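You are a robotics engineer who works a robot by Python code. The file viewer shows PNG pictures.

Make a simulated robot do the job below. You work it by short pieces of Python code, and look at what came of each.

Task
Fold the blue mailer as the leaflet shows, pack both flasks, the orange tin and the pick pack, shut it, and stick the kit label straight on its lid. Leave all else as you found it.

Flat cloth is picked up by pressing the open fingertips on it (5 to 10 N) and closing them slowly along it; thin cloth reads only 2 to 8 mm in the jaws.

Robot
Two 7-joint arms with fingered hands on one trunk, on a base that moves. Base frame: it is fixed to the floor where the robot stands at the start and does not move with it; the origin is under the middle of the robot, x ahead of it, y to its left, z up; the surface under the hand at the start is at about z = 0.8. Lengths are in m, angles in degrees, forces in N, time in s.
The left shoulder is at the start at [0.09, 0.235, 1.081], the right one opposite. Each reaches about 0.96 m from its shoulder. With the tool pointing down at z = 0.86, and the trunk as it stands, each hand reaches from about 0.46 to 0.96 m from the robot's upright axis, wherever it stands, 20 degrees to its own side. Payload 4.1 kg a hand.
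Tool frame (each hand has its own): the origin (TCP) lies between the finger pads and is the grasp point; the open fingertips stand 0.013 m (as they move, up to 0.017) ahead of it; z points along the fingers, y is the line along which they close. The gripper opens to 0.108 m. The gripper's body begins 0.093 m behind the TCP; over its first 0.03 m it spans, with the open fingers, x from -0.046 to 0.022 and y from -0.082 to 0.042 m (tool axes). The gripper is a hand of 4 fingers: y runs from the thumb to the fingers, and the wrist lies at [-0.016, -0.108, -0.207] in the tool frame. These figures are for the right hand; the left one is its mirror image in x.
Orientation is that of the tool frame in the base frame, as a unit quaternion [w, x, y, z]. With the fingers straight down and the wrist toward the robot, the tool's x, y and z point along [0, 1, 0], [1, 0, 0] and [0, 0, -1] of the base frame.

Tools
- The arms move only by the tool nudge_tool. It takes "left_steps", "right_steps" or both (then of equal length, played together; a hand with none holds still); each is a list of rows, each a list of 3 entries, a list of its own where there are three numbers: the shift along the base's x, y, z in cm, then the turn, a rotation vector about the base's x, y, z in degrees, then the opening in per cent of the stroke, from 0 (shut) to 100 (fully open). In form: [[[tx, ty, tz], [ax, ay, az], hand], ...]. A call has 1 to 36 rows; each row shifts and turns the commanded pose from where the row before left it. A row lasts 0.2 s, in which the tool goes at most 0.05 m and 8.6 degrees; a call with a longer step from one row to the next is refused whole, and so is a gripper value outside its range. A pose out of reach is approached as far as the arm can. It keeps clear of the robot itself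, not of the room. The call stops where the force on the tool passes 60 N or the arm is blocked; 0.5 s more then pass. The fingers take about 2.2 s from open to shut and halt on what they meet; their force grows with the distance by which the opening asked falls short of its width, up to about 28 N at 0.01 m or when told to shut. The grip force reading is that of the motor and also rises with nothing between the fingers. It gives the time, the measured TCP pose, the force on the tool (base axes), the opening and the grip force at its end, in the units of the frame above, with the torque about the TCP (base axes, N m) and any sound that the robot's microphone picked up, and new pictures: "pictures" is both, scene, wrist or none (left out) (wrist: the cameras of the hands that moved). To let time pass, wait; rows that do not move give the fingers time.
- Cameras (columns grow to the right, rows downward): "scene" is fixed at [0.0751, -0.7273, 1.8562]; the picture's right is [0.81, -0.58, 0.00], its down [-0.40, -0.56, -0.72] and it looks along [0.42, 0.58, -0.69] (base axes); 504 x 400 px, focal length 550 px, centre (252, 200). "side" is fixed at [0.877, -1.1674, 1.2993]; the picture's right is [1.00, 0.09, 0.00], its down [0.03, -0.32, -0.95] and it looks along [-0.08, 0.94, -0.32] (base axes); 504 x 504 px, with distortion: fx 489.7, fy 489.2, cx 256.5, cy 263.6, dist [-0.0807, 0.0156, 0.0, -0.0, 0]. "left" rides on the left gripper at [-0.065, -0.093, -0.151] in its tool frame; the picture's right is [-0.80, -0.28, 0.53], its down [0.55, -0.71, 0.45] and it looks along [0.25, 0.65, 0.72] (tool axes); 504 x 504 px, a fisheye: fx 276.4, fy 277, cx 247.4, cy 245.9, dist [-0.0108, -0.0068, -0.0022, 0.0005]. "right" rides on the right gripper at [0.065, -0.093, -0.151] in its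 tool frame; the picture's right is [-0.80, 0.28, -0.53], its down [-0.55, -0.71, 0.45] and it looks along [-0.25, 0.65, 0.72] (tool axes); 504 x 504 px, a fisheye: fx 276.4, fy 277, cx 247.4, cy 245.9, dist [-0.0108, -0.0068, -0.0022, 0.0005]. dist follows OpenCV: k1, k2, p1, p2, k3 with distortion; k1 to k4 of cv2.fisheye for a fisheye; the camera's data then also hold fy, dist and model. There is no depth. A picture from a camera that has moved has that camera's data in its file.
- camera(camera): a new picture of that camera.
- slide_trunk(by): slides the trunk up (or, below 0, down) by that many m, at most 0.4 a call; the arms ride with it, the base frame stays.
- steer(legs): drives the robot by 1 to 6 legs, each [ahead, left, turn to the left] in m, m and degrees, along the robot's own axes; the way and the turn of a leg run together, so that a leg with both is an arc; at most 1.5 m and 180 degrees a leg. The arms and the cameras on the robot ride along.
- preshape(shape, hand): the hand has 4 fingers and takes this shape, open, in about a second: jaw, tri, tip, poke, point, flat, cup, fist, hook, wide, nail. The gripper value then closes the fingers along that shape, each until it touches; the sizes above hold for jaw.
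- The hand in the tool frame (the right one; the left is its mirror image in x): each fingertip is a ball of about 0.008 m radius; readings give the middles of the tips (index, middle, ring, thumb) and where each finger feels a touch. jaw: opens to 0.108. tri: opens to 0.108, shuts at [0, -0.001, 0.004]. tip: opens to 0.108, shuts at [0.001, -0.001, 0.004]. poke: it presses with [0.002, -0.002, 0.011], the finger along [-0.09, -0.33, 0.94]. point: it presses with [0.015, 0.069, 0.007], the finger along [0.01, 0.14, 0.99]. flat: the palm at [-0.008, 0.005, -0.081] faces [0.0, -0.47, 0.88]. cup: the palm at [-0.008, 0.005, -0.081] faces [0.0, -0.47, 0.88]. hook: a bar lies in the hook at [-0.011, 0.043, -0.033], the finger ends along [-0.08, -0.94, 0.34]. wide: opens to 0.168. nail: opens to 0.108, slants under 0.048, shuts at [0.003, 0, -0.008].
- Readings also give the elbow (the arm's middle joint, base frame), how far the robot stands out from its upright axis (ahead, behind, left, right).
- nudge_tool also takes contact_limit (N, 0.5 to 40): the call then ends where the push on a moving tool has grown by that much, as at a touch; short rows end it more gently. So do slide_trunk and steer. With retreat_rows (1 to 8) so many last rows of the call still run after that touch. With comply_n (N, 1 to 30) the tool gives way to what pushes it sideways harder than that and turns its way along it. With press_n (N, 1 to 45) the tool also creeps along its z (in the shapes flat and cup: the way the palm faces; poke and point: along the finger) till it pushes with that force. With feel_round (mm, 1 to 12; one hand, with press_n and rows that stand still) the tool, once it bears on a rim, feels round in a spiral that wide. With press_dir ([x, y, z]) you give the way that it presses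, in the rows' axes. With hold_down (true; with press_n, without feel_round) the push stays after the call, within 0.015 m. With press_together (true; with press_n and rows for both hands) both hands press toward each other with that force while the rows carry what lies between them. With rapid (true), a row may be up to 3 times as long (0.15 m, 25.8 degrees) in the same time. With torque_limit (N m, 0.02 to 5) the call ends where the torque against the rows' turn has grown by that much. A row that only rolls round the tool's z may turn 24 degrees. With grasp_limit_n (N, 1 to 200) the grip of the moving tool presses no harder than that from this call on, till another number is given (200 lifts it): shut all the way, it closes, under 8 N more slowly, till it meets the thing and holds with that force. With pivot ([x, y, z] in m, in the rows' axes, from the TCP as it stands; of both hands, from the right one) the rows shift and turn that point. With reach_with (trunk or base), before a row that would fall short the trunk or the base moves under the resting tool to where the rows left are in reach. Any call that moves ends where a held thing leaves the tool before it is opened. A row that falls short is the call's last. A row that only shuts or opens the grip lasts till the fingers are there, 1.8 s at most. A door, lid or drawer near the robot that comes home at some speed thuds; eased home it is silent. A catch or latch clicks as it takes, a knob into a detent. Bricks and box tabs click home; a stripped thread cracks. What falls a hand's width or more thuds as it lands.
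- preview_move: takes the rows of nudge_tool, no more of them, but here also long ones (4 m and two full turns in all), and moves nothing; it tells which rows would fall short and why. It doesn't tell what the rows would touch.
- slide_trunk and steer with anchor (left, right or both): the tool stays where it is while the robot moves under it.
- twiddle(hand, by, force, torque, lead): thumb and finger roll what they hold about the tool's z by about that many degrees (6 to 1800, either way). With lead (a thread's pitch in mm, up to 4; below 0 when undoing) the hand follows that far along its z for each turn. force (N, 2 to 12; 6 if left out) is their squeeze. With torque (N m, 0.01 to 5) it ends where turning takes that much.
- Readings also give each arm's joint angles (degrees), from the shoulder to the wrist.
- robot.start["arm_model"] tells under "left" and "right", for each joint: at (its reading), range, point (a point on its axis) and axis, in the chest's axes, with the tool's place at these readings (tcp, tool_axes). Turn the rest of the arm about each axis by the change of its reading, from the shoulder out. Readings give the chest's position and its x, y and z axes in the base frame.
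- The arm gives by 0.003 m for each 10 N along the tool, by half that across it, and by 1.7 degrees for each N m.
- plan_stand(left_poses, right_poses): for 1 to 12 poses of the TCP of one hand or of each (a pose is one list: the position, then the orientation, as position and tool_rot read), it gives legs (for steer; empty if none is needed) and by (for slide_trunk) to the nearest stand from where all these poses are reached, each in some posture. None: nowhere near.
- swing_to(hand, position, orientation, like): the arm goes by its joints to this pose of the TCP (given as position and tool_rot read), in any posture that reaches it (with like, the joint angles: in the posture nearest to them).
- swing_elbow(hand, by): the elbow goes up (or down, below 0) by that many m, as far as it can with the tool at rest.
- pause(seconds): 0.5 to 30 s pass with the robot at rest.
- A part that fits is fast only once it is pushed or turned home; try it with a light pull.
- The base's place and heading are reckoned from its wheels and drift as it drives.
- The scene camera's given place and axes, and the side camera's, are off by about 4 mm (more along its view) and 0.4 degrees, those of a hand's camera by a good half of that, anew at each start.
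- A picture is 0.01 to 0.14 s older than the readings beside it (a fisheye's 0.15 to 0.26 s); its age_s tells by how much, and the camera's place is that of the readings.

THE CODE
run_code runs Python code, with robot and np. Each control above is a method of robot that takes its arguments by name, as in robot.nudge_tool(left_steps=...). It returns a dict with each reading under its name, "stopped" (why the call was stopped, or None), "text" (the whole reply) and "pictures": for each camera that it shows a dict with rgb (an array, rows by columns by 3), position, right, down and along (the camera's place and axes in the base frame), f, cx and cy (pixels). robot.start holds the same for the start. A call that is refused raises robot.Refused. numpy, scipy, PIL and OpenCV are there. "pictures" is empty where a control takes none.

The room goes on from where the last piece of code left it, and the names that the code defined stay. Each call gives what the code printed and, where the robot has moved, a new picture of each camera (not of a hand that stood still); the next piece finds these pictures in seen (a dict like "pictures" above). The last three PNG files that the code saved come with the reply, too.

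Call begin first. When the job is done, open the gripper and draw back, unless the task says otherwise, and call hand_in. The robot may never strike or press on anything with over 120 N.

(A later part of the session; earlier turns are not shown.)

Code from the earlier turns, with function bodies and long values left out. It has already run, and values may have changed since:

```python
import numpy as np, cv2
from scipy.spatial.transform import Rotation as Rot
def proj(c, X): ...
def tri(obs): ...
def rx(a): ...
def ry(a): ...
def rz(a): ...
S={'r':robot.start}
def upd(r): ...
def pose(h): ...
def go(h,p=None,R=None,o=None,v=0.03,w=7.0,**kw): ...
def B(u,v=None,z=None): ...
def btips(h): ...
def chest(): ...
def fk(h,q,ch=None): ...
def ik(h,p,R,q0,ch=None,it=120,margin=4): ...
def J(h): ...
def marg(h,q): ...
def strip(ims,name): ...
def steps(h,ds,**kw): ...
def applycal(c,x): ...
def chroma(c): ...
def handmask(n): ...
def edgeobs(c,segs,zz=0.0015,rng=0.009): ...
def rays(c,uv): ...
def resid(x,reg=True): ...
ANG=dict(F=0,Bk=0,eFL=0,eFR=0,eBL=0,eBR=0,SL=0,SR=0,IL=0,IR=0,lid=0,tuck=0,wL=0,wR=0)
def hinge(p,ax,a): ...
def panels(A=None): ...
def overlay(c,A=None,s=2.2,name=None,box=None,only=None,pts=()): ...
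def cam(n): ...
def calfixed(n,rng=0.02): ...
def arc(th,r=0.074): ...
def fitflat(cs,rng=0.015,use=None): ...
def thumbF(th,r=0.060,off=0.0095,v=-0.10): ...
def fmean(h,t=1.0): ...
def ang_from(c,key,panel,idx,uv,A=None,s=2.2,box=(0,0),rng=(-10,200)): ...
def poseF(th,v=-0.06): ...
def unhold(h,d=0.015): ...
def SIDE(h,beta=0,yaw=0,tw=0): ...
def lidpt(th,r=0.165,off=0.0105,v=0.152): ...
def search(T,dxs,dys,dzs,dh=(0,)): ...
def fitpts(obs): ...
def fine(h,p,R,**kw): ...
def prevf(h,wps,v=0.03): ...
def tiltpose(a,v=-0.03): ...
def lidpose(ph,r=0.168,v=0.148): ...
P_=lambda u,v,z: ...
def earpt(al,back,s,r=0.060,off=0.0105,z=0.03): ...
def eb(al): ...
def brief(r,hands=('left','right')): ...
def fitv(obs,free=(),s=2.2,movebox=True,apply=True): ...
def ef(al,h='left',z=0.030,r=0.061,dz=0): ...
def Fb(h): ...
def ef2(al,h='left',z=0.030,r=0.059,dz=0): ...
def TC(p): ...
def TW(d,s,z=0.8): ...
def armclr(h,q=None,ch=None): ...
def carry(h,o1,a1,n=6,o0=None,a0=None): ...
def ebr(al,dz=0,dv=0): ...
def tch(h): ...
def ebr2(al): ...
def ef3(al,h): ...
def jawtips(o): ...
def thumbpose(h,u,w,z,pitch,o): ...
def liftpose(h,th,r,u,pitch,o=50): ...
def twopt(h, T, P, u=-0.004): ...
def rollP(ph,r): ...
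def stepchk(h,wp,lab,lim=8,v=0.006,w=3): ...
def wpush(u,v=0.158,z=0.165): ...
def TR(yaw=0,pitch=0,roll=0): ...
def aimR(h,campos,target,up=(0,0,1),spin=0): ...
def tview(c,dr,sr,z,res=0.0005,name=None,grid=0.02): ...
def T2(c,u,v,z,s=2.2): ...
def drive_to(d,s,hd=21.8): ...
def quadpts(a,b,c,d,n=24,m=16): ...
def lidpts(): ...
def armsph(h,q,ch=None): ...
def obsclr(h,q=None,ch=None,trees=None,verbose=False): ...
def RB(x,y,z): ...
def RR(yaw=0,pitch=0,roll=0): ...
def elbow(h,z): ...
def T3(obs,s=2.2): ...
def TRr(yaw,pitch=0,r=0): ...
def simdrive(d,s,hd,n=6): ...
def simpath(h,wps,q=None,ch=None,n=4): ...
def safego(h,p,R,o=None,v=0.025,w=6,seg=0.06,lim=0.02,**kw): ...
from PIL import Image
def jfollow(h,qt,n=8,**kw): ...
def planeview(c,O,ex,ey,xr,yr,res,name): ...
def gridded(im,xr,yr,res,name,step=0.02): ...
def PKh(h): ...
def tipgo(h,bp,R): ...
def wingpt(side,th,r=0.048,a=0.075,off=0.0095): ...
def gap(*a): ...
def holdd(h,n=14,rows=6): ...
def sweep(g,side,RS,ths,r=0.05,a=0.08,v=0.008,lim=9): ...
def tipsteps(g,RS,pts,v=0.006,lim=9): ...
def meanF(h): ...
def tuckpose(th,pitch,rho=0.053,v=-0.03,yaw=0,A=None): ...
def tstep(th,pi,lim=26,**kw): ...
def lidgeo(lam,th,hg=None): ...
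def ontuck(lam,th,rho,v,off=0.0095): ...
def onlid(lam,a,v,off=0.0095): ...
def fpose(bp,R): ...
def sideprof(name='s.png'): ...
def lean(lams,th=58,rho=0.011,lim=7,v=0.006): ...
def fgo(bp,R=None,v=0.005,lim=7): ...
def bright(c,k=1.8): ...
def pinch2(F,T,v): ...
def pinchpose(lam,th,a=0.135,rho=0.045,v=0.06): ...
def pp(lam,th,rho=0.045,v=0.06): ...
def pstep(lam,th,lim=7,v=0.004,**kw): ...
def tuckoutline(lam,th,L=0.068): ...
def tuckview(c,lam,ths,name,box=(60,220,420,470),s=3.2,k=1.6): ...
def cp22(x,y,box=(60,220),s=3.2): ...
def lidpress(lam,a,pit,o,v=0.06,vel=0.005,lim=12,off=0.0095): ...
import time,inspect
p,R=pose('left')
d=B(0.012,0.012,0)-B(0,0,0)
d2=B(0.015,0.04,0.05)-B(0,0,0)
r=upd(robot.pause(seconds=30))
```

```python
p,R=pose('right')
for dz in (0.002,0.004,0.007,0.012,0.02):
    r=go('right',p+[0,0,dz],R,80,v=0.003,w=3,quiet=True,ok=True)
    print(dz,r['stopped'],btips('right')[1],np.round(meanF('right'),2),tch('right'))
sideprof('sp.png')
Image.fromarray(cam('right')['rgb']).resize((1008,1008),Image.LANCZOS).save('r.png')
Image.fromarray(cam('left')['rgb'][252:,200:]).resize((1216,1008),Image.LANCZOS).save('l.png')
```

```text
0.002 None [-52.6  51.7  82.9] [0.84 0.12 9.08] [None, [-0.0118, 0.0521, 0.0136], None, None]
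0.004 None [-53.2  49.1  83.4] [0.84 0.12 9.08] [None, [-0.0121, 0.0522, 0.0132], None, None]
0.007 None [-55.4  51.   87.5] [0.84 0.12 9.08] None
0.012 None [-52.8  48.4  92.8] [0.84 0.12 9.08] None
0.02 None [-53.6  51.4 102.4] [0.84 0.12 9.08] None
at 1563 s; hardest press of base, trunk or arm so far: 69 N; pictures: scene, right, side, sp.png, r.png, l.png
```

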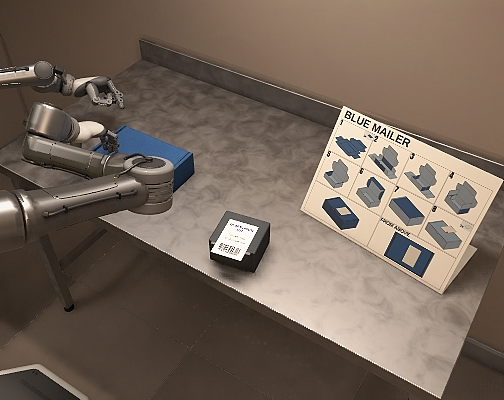

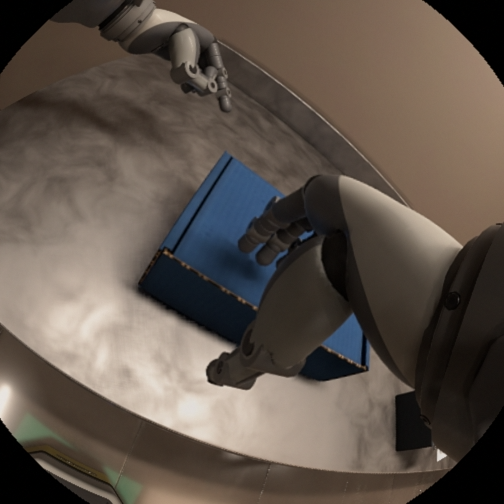

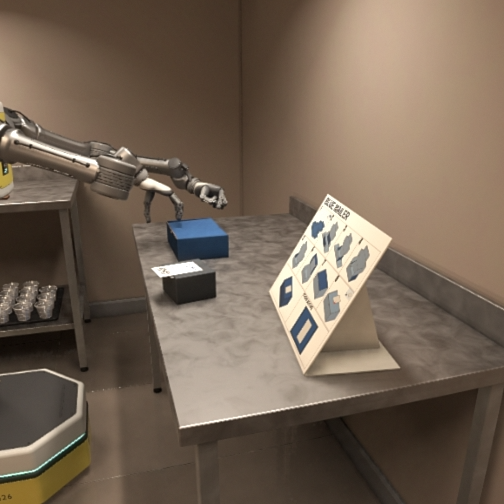

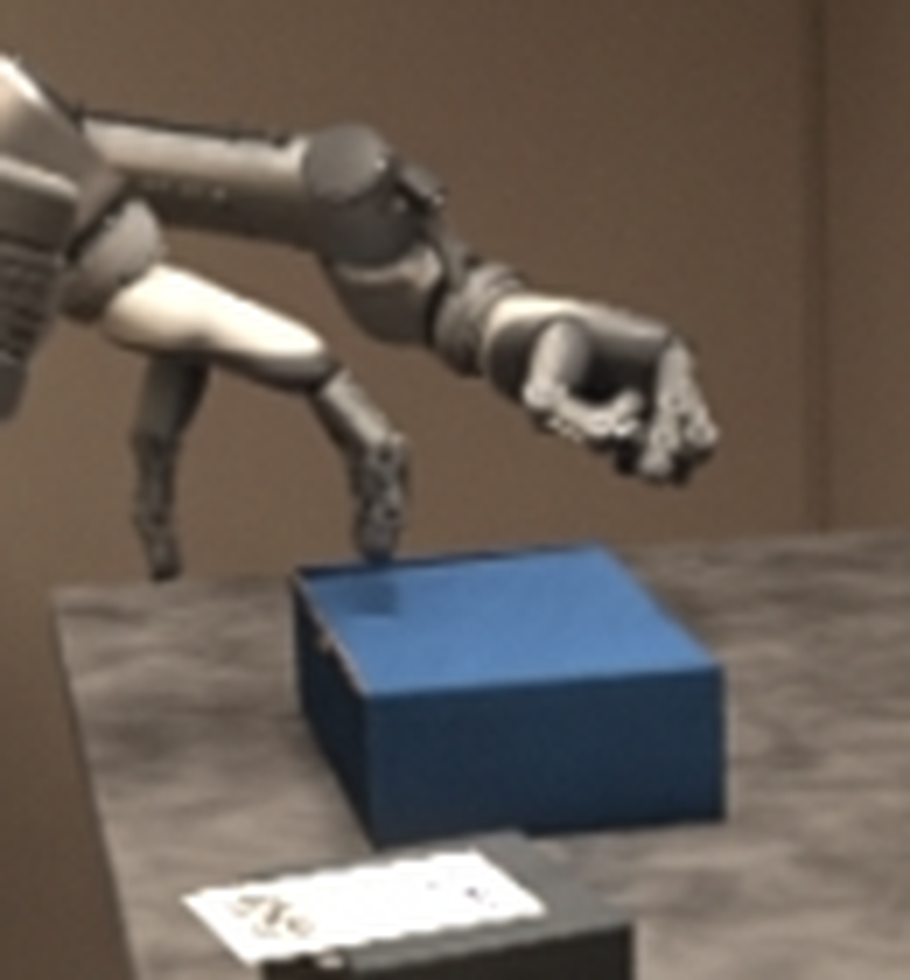

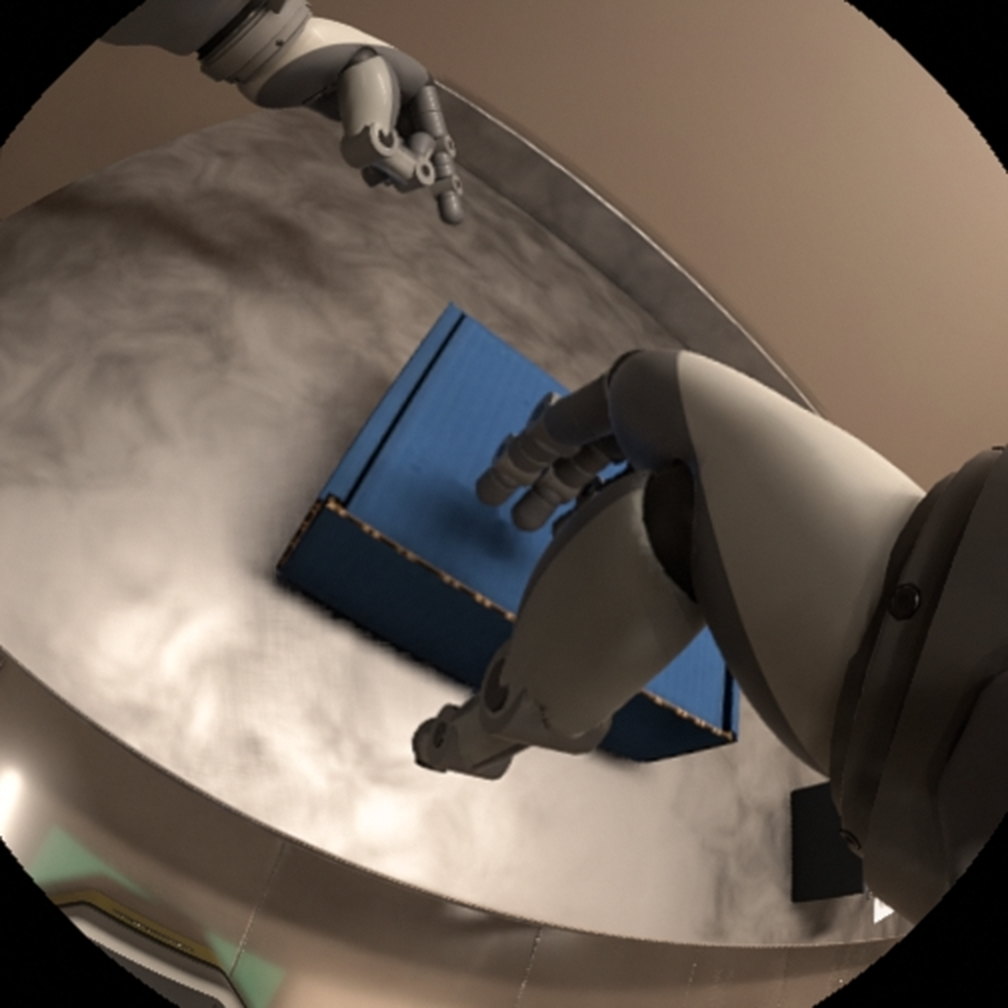

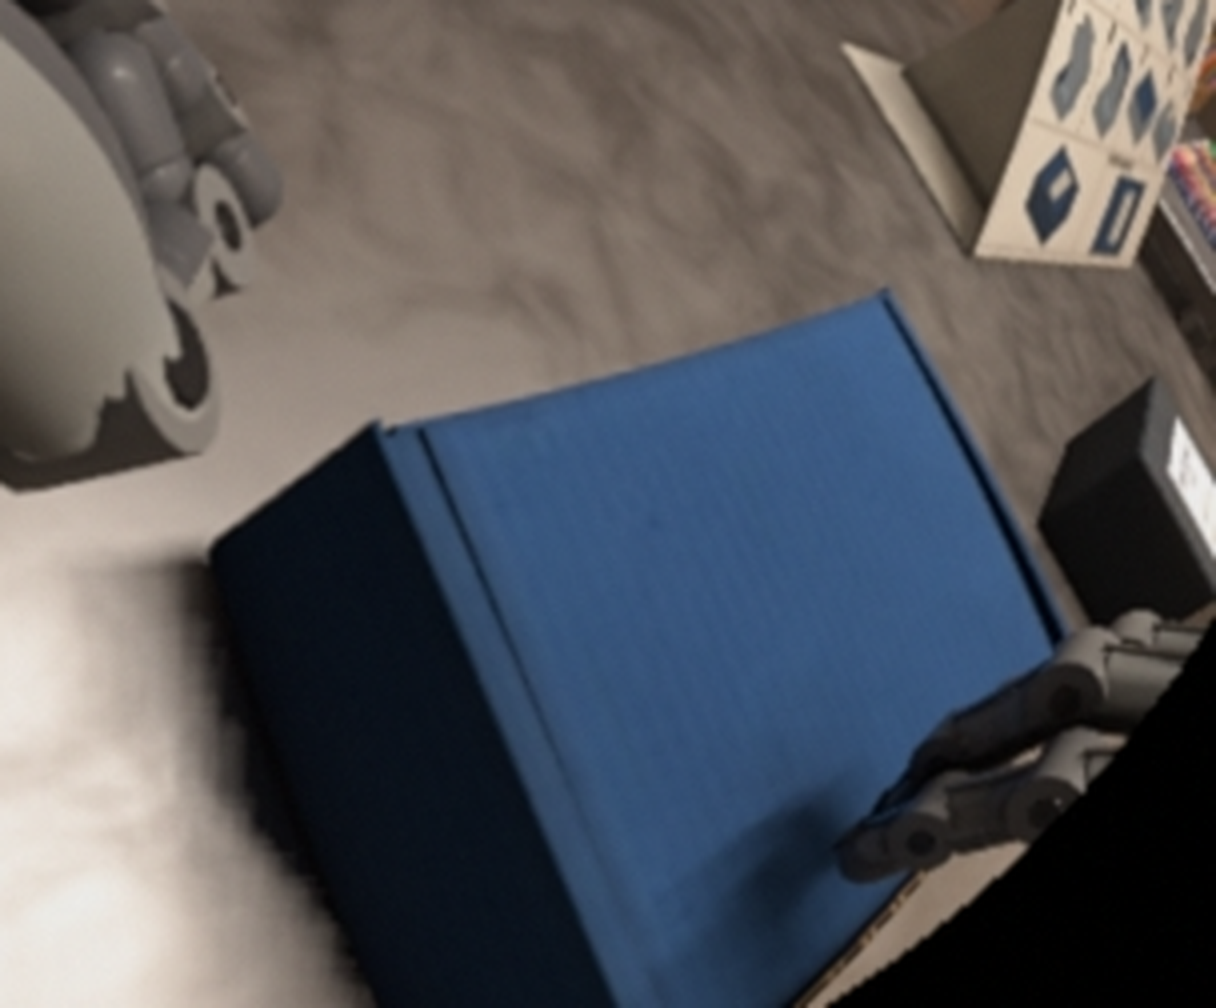

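```python
ANG.update(lid=90,tuck=90,Bk=90,F=90,eFL=90,eFR=90,eBL=90,eBR=90,wL=90,wR=90)
p,R=pose('right')
safego('right',p+[0,0,0.09],R,80,v=0.03,lim=-1)
p,R=pose('left')
safego('left',p+[0,0,0.08],R,None,v=0.03,lim=-1)
cs=cam('scene'); cd=cam('side')
Image.fromarray(cs['rgb'][200:290,195:285]).resize((990,990),Image.LANCZOS).save('a.png')
Image.fromarray(cd['rgb'][240:320,140:230]).resize((1080,960),Image.LANCZOS).save('b.png')
Image.fromarray(cs['rgb'][100:300,295:504]).resize((1254,1200),Image.LANCZOS).save('c.png')
```

```text
right [0.0886 0.087  0.9947] {'leaf': 0.471, 'lid': 0.117, 'disp': 0.22, 'wall': 0.57, 'table': 0.307} [73, 33, -73, 119, 38, -97, 96] 1.1559
left [0.304  0.1857 0.9866] {'leaf': 0.628, 'lid': 0.121, 'disp': 0.502, 'wall': 0.349, 'table': 0.225} [63, 48, -62, 76, 107, -23, 39] 1.1414
at 1567 s; hardest press of base, trunk or arm so far: 69 N; pictures: scene, right, left, side, a.png, b.png, c.png
```

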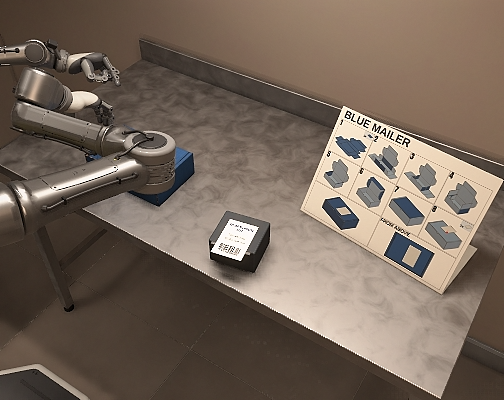

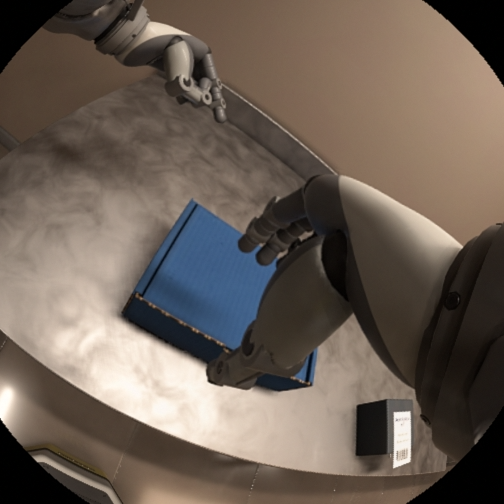

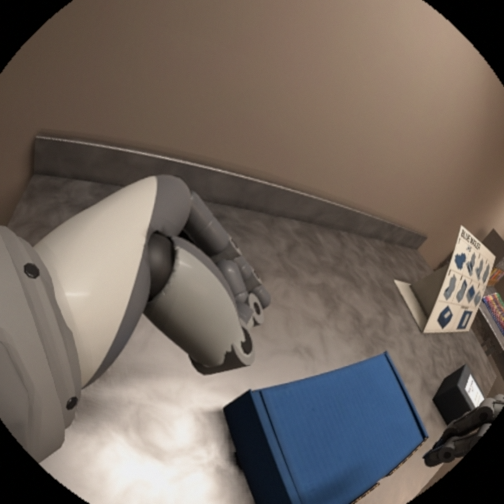

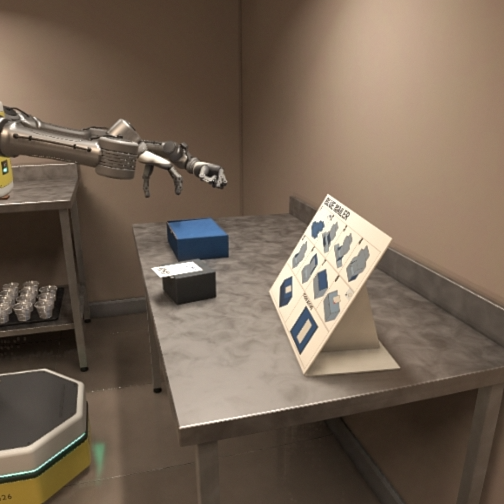

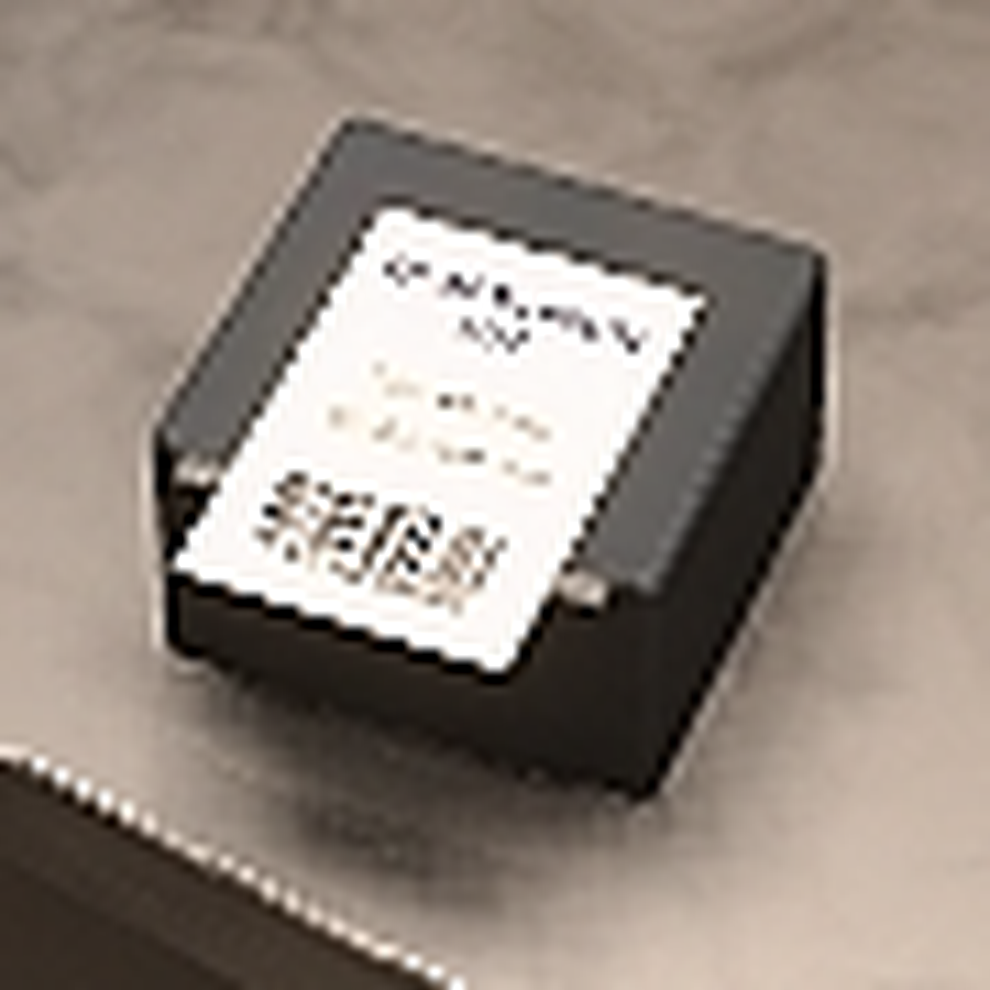

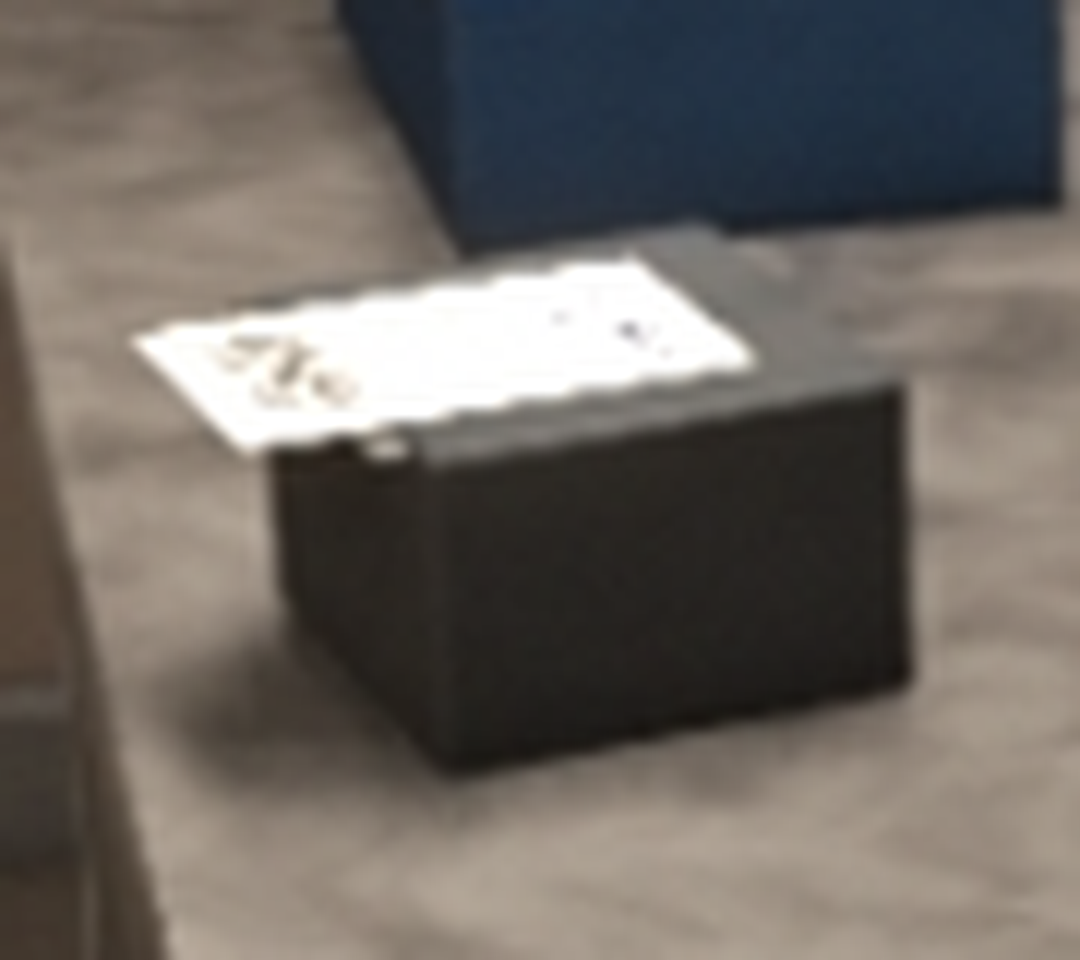

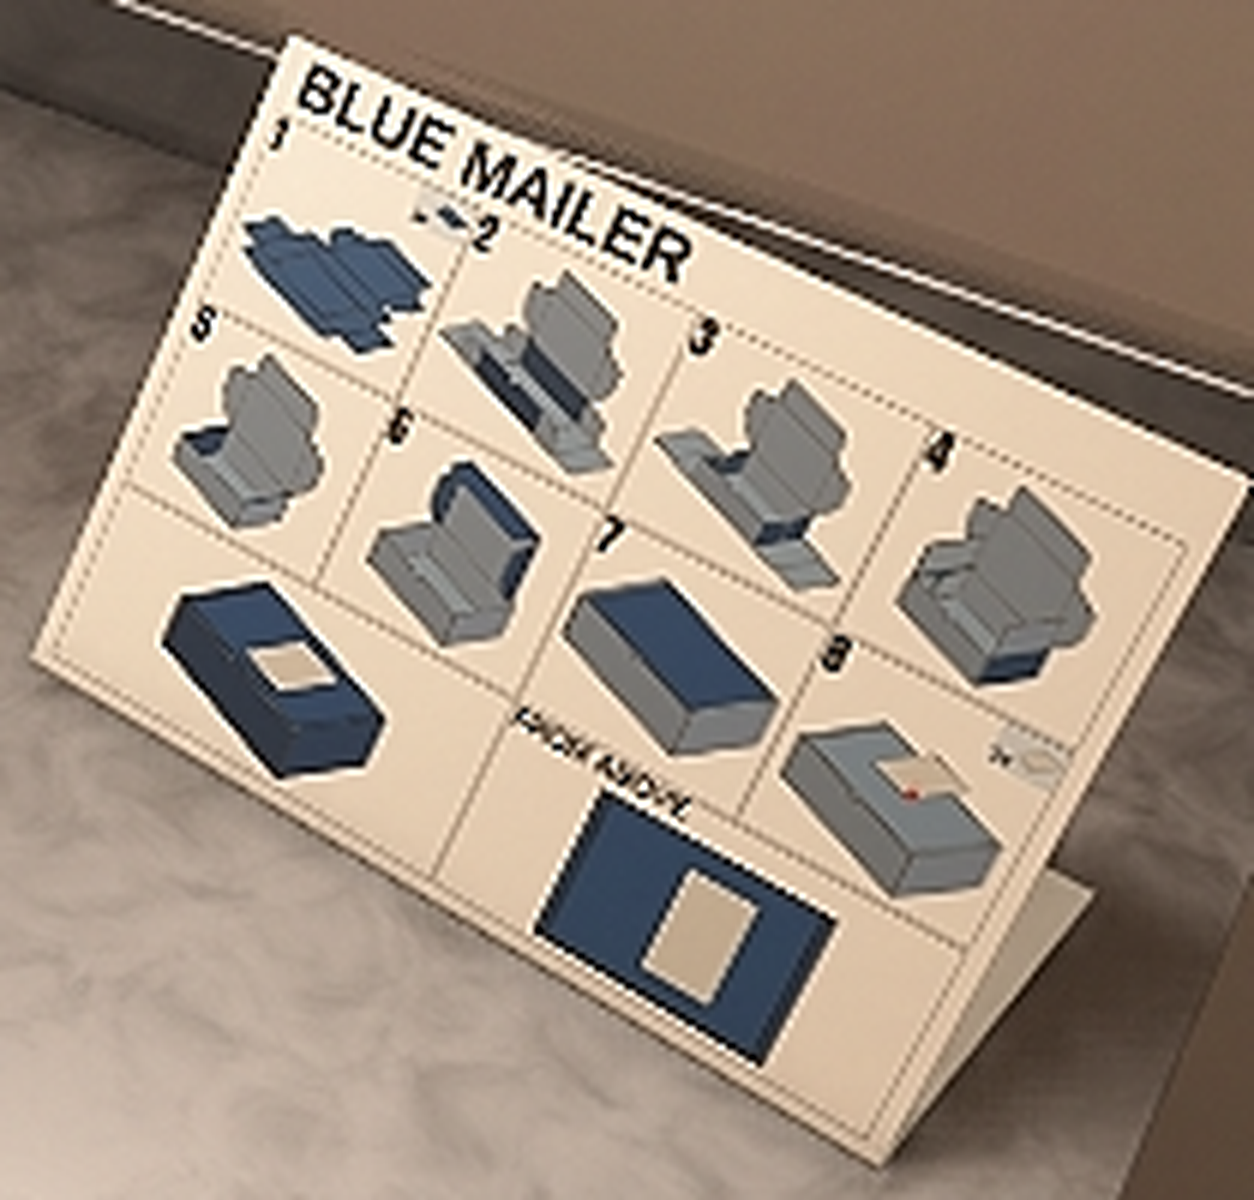

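```python
A_={'FL':(382,205),'FR':(712,295),'NR':(503,677),'NL':(170,570),'dFL':(348,115),'dFR':(828,250),'dNR':(648,595)}
B_={'NL':(130,340),'FL':(635,255),'FR':(760,365),'NR':(245,452),'dFL':(705,222),'dFR':(905,382),'dNR':(428,462)}
LC={}
for k in A_:
    a=np.array(A_[k])/11+[195,200]-0.5; b=np.array(B_[k])/12+[140,240]-0.5
    X=tri([(cs,*a),(cd,*b)]); 
    X=X[0] if isinstance(X,tuple) else X
    LC[k]=np.array(X); print(k,np.round(X,4),np.round(TC(X),4))
for a,b in (('NL','FL'),('NR','FR'),('NR','NL'),('FR','FL')):
    d=LC[b]-LC[a]; print(a,b,np.linalg.norm(d),np.degrees(np.arctan2(d[1],d[0])))
cr=cam('right')
for k in LC: print(k,np.round(proj(cr,LC[k]),1))
Image.fromarray(cr['rgb'][385:480,345:430]).resize((850,950),Image.LANCZOS).save('a.png')
print(S['r']['robot x, y, heading'],chest()[0],J('left'),J('right'))
print(robot.start['arm_model']['right'])
```

```text
FL [0.5961 0.0765 0.874 ] [ 0.1224 -0.3268]
FR [0.6392 0.0096 0.8738] [ 0.1375 -0.4049]
NR [ 0.5411 -0.0509  0.8711] [ 0.0239 -0.4246]
NL [0.4981 0.0124 0.873 ] [ 0.0075 -0.3499]
dFL [0.6063 0.1058 0.8729] [ 0.1427 -0.3034]
dFR [0.6707 0.0081 0.8712] [ 0.1662 -0.418 ]
dNR [ 0.5797 -0.0495  0.87  ] [ 0.0603 -0.4377]
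NL FL 0.11711966279626115 33.16683084685876
NR FR 0.11532226854110711 31.645503906119014
NR NL 0.07653296838609494 124.17589478962041
FR FL 0.07956026653251355 122.79496053503878
FL [391.5 407.3]
FR [408.8 406.5]
NR [407.7 458. ]
NL [391.  465.3]
dFL [385.6 395. ]
dFR [410.5 395.5]
dNR [411.4 442.3]
[-0.1457, 0.2025, 21.5] [-0.1431  0.2064  1.2148] [ 63.1  47.8 -61.6  75.5 106.6 -22.6  38.9] [ 73.2  32.7 -73.4 118.5  38.1 -96.6  96.4]
{'at': [79.69, 69.16, -36.24, 116.51, -101.54, 101.52, -119.89], 'range': [[-66.0, 170.0], [-23.0, 147.0], [-147.0, 147.0], [2.0, 144.0], [-164.0, 164.0], [-115.0, 115.0], [-172.0, 172.0]], 'point': [[0.066, -0.1659, 0.0005], [0.0873, -0.2342, 0.0176], [0.1569, -0.3244, 0.0325], [0.3381, -0.5173, 0.0853], [0.3919, -0.4418, 0.1451], [0.4069, -0.2186, 0.213], [0.4402, -0.2186, 0.1693]], 'axis': [[-0.0011, -0.9554, 0.2953], [-0.1754, -0.2905, -0.9407], [0.6056, -0.7851, 0.1296], [-0.5224, -0.2694, 0.809], [0.2668, 0.8495, 0.4552], [-0.689, 0.4984, -0.5263], [0.6071, 0.0001, -0.7947]], 'slides': [False, False, False, False, False, False, False], 'tcp': [0.5164, -0.2024, 0.0068], 'tool_axes': [[-0.0001, 1.0, 0.0], [1.0, 0.0001, 0.0066], [0.0066, 0.0, -1.0]]}
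at 1567 s; hardest press of base, trunk or arm so far: 69 N; pictures: a.png
```

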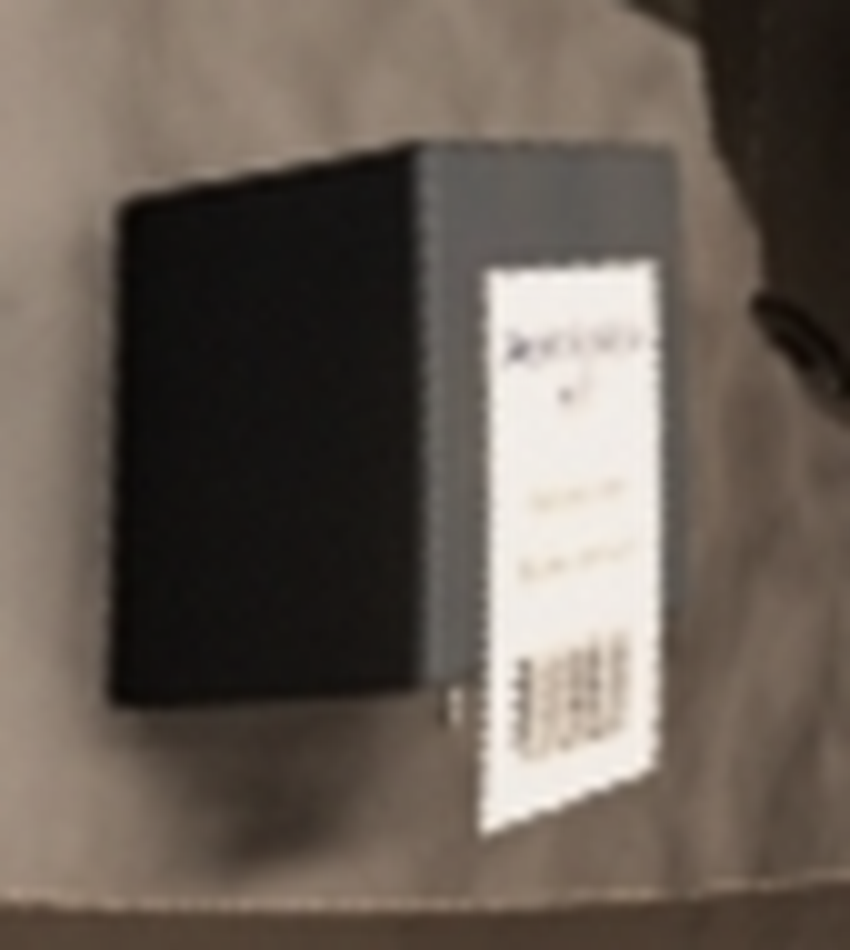

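```python
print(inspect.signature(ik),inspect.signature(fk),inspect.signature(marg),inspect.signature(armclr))
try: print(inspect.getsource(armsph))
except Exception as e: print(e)
def HZ(hd,down=0,up=True,roll=0):
    # tool z along heading hd, nose down by 'down'; up=True: thumb on top
    R=np.array([[0,-1,0],[0,0,-1],[1,0,0]],float).T if up else np.array([[0,1,0],[0,0,1],[1,0,0]],float).T
    return rz(hd)@ry(down)@rx(roll)@R
Nmid=(LC['NL']+LC['NR'])/2; ax=rz(33)@np.array([1,0,0])
Ppick=Nmid+ax*0.010
Pplace=B(-0.05,-0.0197,0.076+0.03)
rng=np.random.default_rng(0)
RG=np.array(robot.start['arm_model']['right']['range'])
def sols(h,p,R,ch=None,n=40):
    rg=np.array(robot.start['arm_model'][h]['range']); out=[]
    for k in range(n):
        q0=rg[:,0]+(rg[:,1]-rg[:,0])*(0.15+0.7*rng.random(7))
        q,e=ik(h,p,R,q0,ch)
        if e<0.002:
            m=np.minimum(q-rg[:,0],rg[:,1]-q).min()
            out.append((m,q))
    out.sort(key=lambda x:-x[0]); return out
for up in (True,False):
    for nm,p,R in (('pick',Ppick,HZ(33,0,up)),('place',Pplace,HZ(21,16,up))):
        o=sols('right',p,R)
        print(up,nm,len(o))
        for m,q in o[:6]: print('   ',round(m),np.round(q).astype(int).tolist(),'elb',np.round(TC(fk('right',q)[2][3]),2),round(fk('right',q)[2][3][2],2),round(armclr('right',q),3))
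```

```text
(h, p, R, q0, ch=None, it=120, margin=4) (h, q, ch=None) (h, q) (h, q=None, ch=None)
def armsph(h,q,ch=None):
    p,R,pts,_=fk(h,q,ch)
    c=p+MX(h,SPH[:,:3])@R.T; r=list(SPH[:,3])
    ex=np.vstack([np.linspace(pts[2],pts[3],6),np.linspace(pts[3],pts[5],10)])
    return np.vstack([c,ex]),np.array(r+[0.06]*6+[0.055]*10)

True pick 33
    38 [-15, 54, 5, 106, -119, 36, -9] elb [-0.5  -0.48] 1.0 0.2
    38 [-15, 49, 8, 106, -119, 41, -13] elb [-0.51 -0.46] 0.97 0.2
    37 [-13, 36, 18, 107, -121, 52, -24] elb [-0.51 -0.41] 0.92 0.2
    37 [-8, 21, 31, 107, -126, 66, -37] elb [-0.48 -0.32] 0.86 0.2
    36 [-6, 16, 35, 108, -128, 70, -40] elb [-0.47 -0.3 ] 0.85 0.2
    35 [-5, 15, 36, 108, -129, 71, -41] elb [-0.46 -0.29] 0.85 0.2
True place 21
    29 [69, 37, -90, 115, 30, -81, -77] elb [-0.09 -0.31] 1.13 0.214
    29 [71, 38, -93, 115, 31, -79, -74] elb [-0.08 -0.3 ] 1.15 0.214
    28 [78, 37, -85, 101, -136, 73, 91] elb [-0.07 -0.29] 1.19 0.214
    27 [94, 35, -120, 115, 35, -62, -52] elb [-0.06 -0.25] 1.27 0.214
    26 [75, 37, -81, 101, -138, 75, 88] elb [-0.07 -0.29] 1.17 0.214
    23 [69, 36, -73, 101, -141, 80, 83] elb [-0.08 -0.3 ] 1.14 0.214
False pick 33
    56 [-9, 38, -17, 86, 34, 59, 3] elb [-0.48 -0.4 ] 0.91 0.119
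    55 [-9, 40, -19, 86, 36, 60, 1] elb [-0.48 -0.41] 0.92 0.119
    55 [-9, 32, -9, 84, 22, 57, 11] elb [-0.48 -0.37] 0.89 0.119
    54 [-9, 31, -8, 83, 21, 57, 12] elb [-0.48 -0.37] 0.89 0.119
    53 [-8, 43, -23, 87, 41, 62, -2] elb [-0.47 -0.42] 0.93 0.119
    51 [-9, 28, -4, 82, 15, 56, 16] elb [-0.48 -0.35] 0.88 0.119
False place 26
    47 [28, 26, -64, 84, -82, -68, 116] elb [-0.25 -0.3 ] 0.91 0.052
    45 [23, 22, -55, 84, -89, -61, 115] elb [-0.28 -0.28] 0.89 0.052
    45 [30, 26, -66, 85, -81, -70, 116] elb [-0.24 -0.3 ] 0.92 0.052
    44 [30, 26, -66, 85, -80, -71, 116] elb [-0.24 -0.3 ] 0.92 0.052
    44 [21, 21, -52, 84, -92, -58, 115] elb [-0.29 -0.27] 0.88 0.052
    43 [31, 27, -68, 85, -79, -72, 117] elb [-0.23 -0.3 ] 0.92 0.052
at 1567 s; hardest press of base, trunk or arm so far: 69 N; pictures: none, as the robot has not moved
```

```python
def mg(h,q):
    rg=np.array(robot.start['arm_model'][h]['range']); return np.minimum(q-rg[:,0],rg[:,1]-q).min()
def track(h,q,wps,ch,n=6):
    p0,R0=fk(h,q,ch)[:2]; out=[]
    for p1,R1 in wps:
        rv=Rot.from_matrix(R1@R0.T).as_rotvec(); m=999;E=0
        for t in np.linspace(0,1,n+1)[1:]:
            q,e=ik(h,p0+(p1-p0)*t,Rot.from_rotvec(rv*t).as_matrix()@R0,q,ch); m=min(m,mg(h,q)); E=max(E,e)
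        out.append((m,E,q.copy())); p0,R0=p1,R1
    return out
for d,s,hd in ((-0.5,0.06,21.5),(-0.55,-0.05,21.5),(-0.6,-0.1,21.5),(-0.6,-0.1,10),(-0.62,-0.15,21.5),(-0.6,0,5),(-0.58,0.06,5),(-0.62,-0.2,30)):
    ch=(TW(d,s,1.2148),rz(hd))
    q,e=ik('right',Pplace,HZ(21,16),np.array([69,37,-90,115,30,-81,-77.]),ch)
    o=track('right',q,[(Ppick-ax*0.06,HZ(33,0)),(Ppick,HZ(33,0))],ch,n=10)
    print((d,s,hd),round(e,4),np.round(q).astype(int).tolist(),[(round(m),round(E,3),np.round(q).astype(int).tolist()) for m,E,q in o])
```

```text
(-0.5, 0.06, 21.5) 0.0 [68, 36, -90, 117, 29, -83, -75] [(10, np.float64(0.0), [25, 97, -87, 115, -65, -29, -31]), (29, np.float64(0.0), [31, 92, -87, 112, -54, -25, -40])]
(-0.55, -0.05, 21.5) 0.0 [73, 20, -89, 96, 35, -80, -78] [(14, np.float64(0.0), [39, 84, -98, 125, -36, -44, -60]), (20, np.float64(0.0), [45, 79, -98, 119, -27, -41, -64])]
(-0.6, -0.1, 21.5) 0.0 [77, 11, -88, 78, 40, -74, -84] [(20, np.float64(0.0), [45, 75, -98, 123, -24, -49, -68]), (22, np.float64(0.0), [50, 70, -97, 116, -17, -45, -70])]
(-0.6, -0.1, 10) 0.0 [80, -6, -89, 63, 43, -67, -92] [(26, np.float64(0.0), [53, 62, -98, 118, -15, -46, -78]), (27, np.float64(0.0), [57, 56, -98, 109, -9, -42, -79])]
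(-0.62, -0.15, 21.5) 0.0002 [79, 1, -88, 63, 43, -69, -88] [(21, np.float64(0.0), [50, 67, -100, 123, -18, -55, -70]), (22, np.float64(0.0), [55, 63, -99, 115, -12, -50, -72])]
(-0.6, 0, 5) 0.0 [79, 3, -90, 74, 41, -65, -94] [(32, np.float64(0.0), [48, 66, -89, 109, -12, -29, -86]), (36, np.float64(0.0), [54, 59, -91, 101, -6, -27, -88])]
(-0.58, 0.06, 5) 0.0 [77, 13, -90, 86, 38, -67, -92] [(31, np.float64(0.0), [41, 71, -82, 106, -14, -19, -87]), (38, np.float64(0.0), [49, 65, -86, 99, -8, -19, -89])]
(-0.62, -0.2, 30) 0.0001 [78, 6, -87, 64, 43, -72, -85] [(16, np.float64(0.0), [49, 69, -103, 128, -20, -65, -65]), (17, np.float64(0.0), [53, 66, -102, 120, -13, -59, -66])]
at 1567 s; hardest press of base, trunk or arm so far: 69 N; pictures: none, as the robot has not moved
```

```python
simdrive(-0.56,0.05,14)
r=drive_to(-0.56,0.05,14)
print(J('left'),J('right'),np.round(TC(pose('left')[0]),3),np.round(TC(pose('right')[0]),3))
q0=J('right'); 
for t in np.linspace(0,1,7):
    q=q0.copy(); q[6]=q0[6]+(-75-q0[6])*t
    p,R=fk('right',q)[:2]; c,r_=armsph('right',q); cl,rl=armsph('left',J('left'))
    g=(np.linalg.norm(c[:,None]-cl[None],axis=2)-r_[:,None]-rl[None]).min()
    print(np.round(np.r_[TC(p),p[2]],3),np.round(R[:,2],2),obsclr('right',q),round(g,3))
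```

```text
{'llid': 0.107, 'rlid': 0.12}
t=1569.4 | l box=[84.6, 42.0, 185.7] F=[0.0, 0.0, 0.4] op=0.0004 g=0.1 | r box=[-142.3, -34.1, 193.3] F=[-0.4, -0.0, -0.5] op=0.0854 g=0.2
    hardest press of base, trunk or arm so far: 69 N
    stops so far: 1
robot [-0.55991391  0.05081134] 14.0
[ 63.   47.7 -61.5  75.4 106.7 -22.7  38.8] [ 73.2  32.7 -73.4 118.5  38.  -96.6  96.4] [0.275 0.065] [ 0.047 -0.008]
[ 0.042 -0.008  0.997] [ 0.06  0.01 -1.  ] {'leaf': 0.504, 'lid': 0.132, 'disp': 0.252, 'wall': 0.614} 0.18
[ 0.037 -0.028  0.995] [ 0.18 -0.25 -0.95] {'leaf': 0.511, 'lid': 0.133, 'disp': 0.252, 'wall': 0.616} 0.169
[ 0.04  -0.047  0.999] [ 0.38 -0.43 -0.82] {'leaf': 0.503, 'lid': 0.135, 'disp': 0.252, 'wall': 0.621} 0.167
[ 0.049 -0.062  1.009] [ 0.61 -0.47 -0.64] {'leaf': 0.492, 'lid': 0.138, 'disp': 0.252, 'wall': 0.628} 0.172
[ 0.064 -0.069  1.022] [ 0.82 -0.36 -0.45] {'leaf': 0.484, 'lid': 0.143, 'disp': 0.252, 'wall': 0.635} 0.184
[ 0.079 -0.066  1.035] [ 0.94 -0.14 -0.3 ] {'leaf': 0.482, 'lid': 0.142, 'disp': 0.252, 'wall': 0.624} 0.198
[ 0.092 -0.053  1.045] [ 0.96  0.14 -0.22] {'leaf': 0.486, 'lid': 0.142, 'disp': 0.252, 'wall': 0.612} 0.201
at 1569 s; hardest press of base, trunk or arm so far: 69 N; pictures: scene, right, left, side
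```

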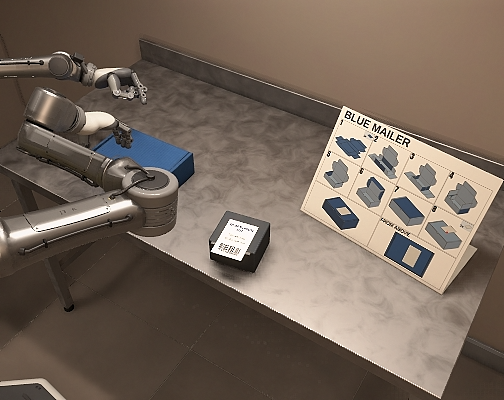

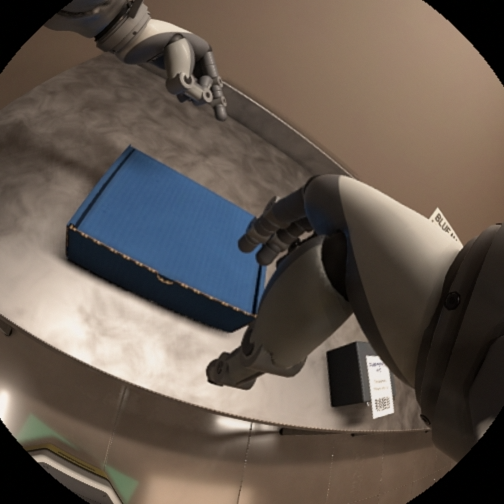

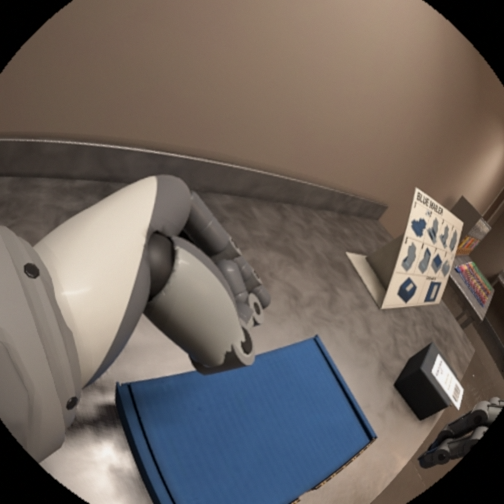

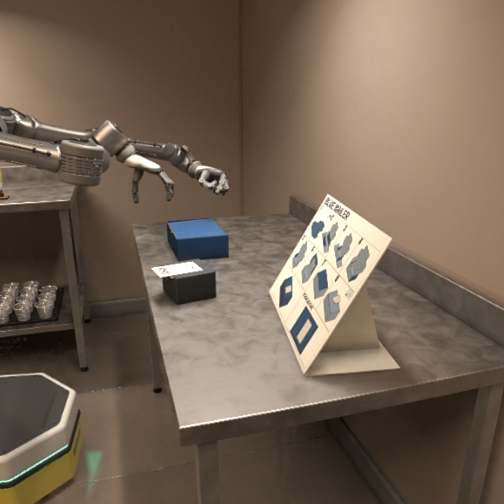

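```python
V={}
V['r0']=cam('right'); V['l0']=cam('left')
q=J('right'); q[6]=-75
jfollow('right',q,n=8)
V['r1']=cam('right')
```

```text
[78, 34, -78, 119, 41, -93, 79] [ 0.041 -0.022  0.993] 14 0.0854 0.133
[82, 36, -83, 119, 43, -89, 61] [ 0.041 -0.038  0.992] 27 0.0854 0.133
[86, 36, -88, 120, 44, -86, 43] [ 0.046 -0.051  0.997] 39 0.0854 0.134
[91, 37, -93, 120, 46, -82, 25] [ 0.053 -0.059  1.006] 51 0.0854 0.137
[95, 36, -98, 120, 46, -78, 7] [ 0.063 -0.057  1.017] 61 0.0854 0.142
[99, 35, -102, 120, 47, -74, -12] [ 0.076 -0.051  1.029] 69 0.0854 0.143
[104, 34, -107, 120, 48, -70, -30] [ 0.084 -0.035  1.036] 75 0.0854 0.146
[108, 36, -112, 120, 50, -66, -48] [ 0.1   -0.055  1.041] 77 0.0854 0.141
at 1581 s; hardest press of base, trunk or arm so far: 69 N; pictures: scene, right, side
```

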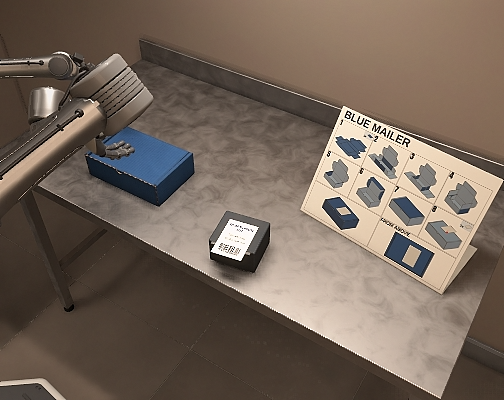

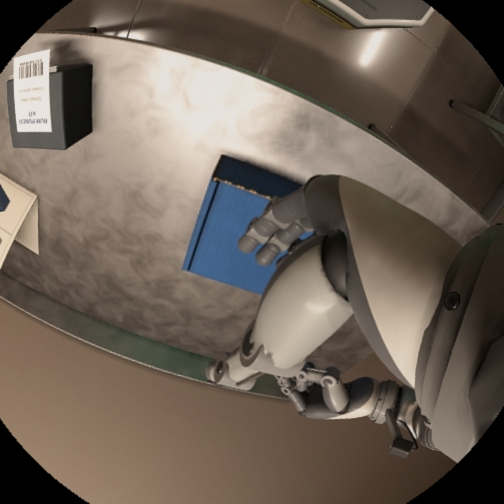

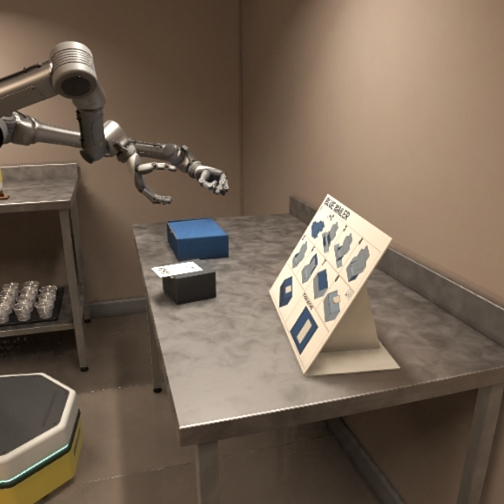

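```python
elbow('right',1.18)
P1=Ppick-ax*0.07+[0,0,0.10]
simpath('right',[(P1,HZ(33,0)),(Ppick-ax*0.05,HZ(33,0)),(Ppick,HZ(33,0))],n=6)
safego('right',P1,HZ(33,0),40,v=0.04,w=7)
V['r2']=cam('right')
Image.fromarray(V['r2']['rgb']).resize((1008,1008),Image.LANCZOS).save('r.png')
```

```text
right elbow [-0.15  -0.343] 1.1802 [ 76.8  34.2 -77.4 118.4  40.3 -93.4 -71.9]
{'leaf': 0.383, 'lid': 0.138, 'disp': 0.075, 'wall': 0.632} 0.0002 [32, 96, -74, 125, -18, -21, -76] 1.25
{'leaf': 0.339, 'lid': 0.324, 'disp': 0.021, 'wall': 0.728} 0.0 [25, 82, -71, 112, -28, -21, -74] 1.15
{'leaf': 0.293, 'lid': 0.297, 'disp': 0.001, 'wall': 0.679} 0.0001 [34, 77, -77, 107, -20, -21, -78] 1.14
right [-0.0426 -0.3985  0.9721] {'leaf': 0.393, 'lid': 0.35, 'disp': 0.091, 'wall': 0.751, 'table': 0.324} [30, 96, -72, 126, -19, -22, -76] 1.2478
at 1589 s; hardest press of base, trunk or arm so far: 69 N; pictures: scene, right, side, r.png
```

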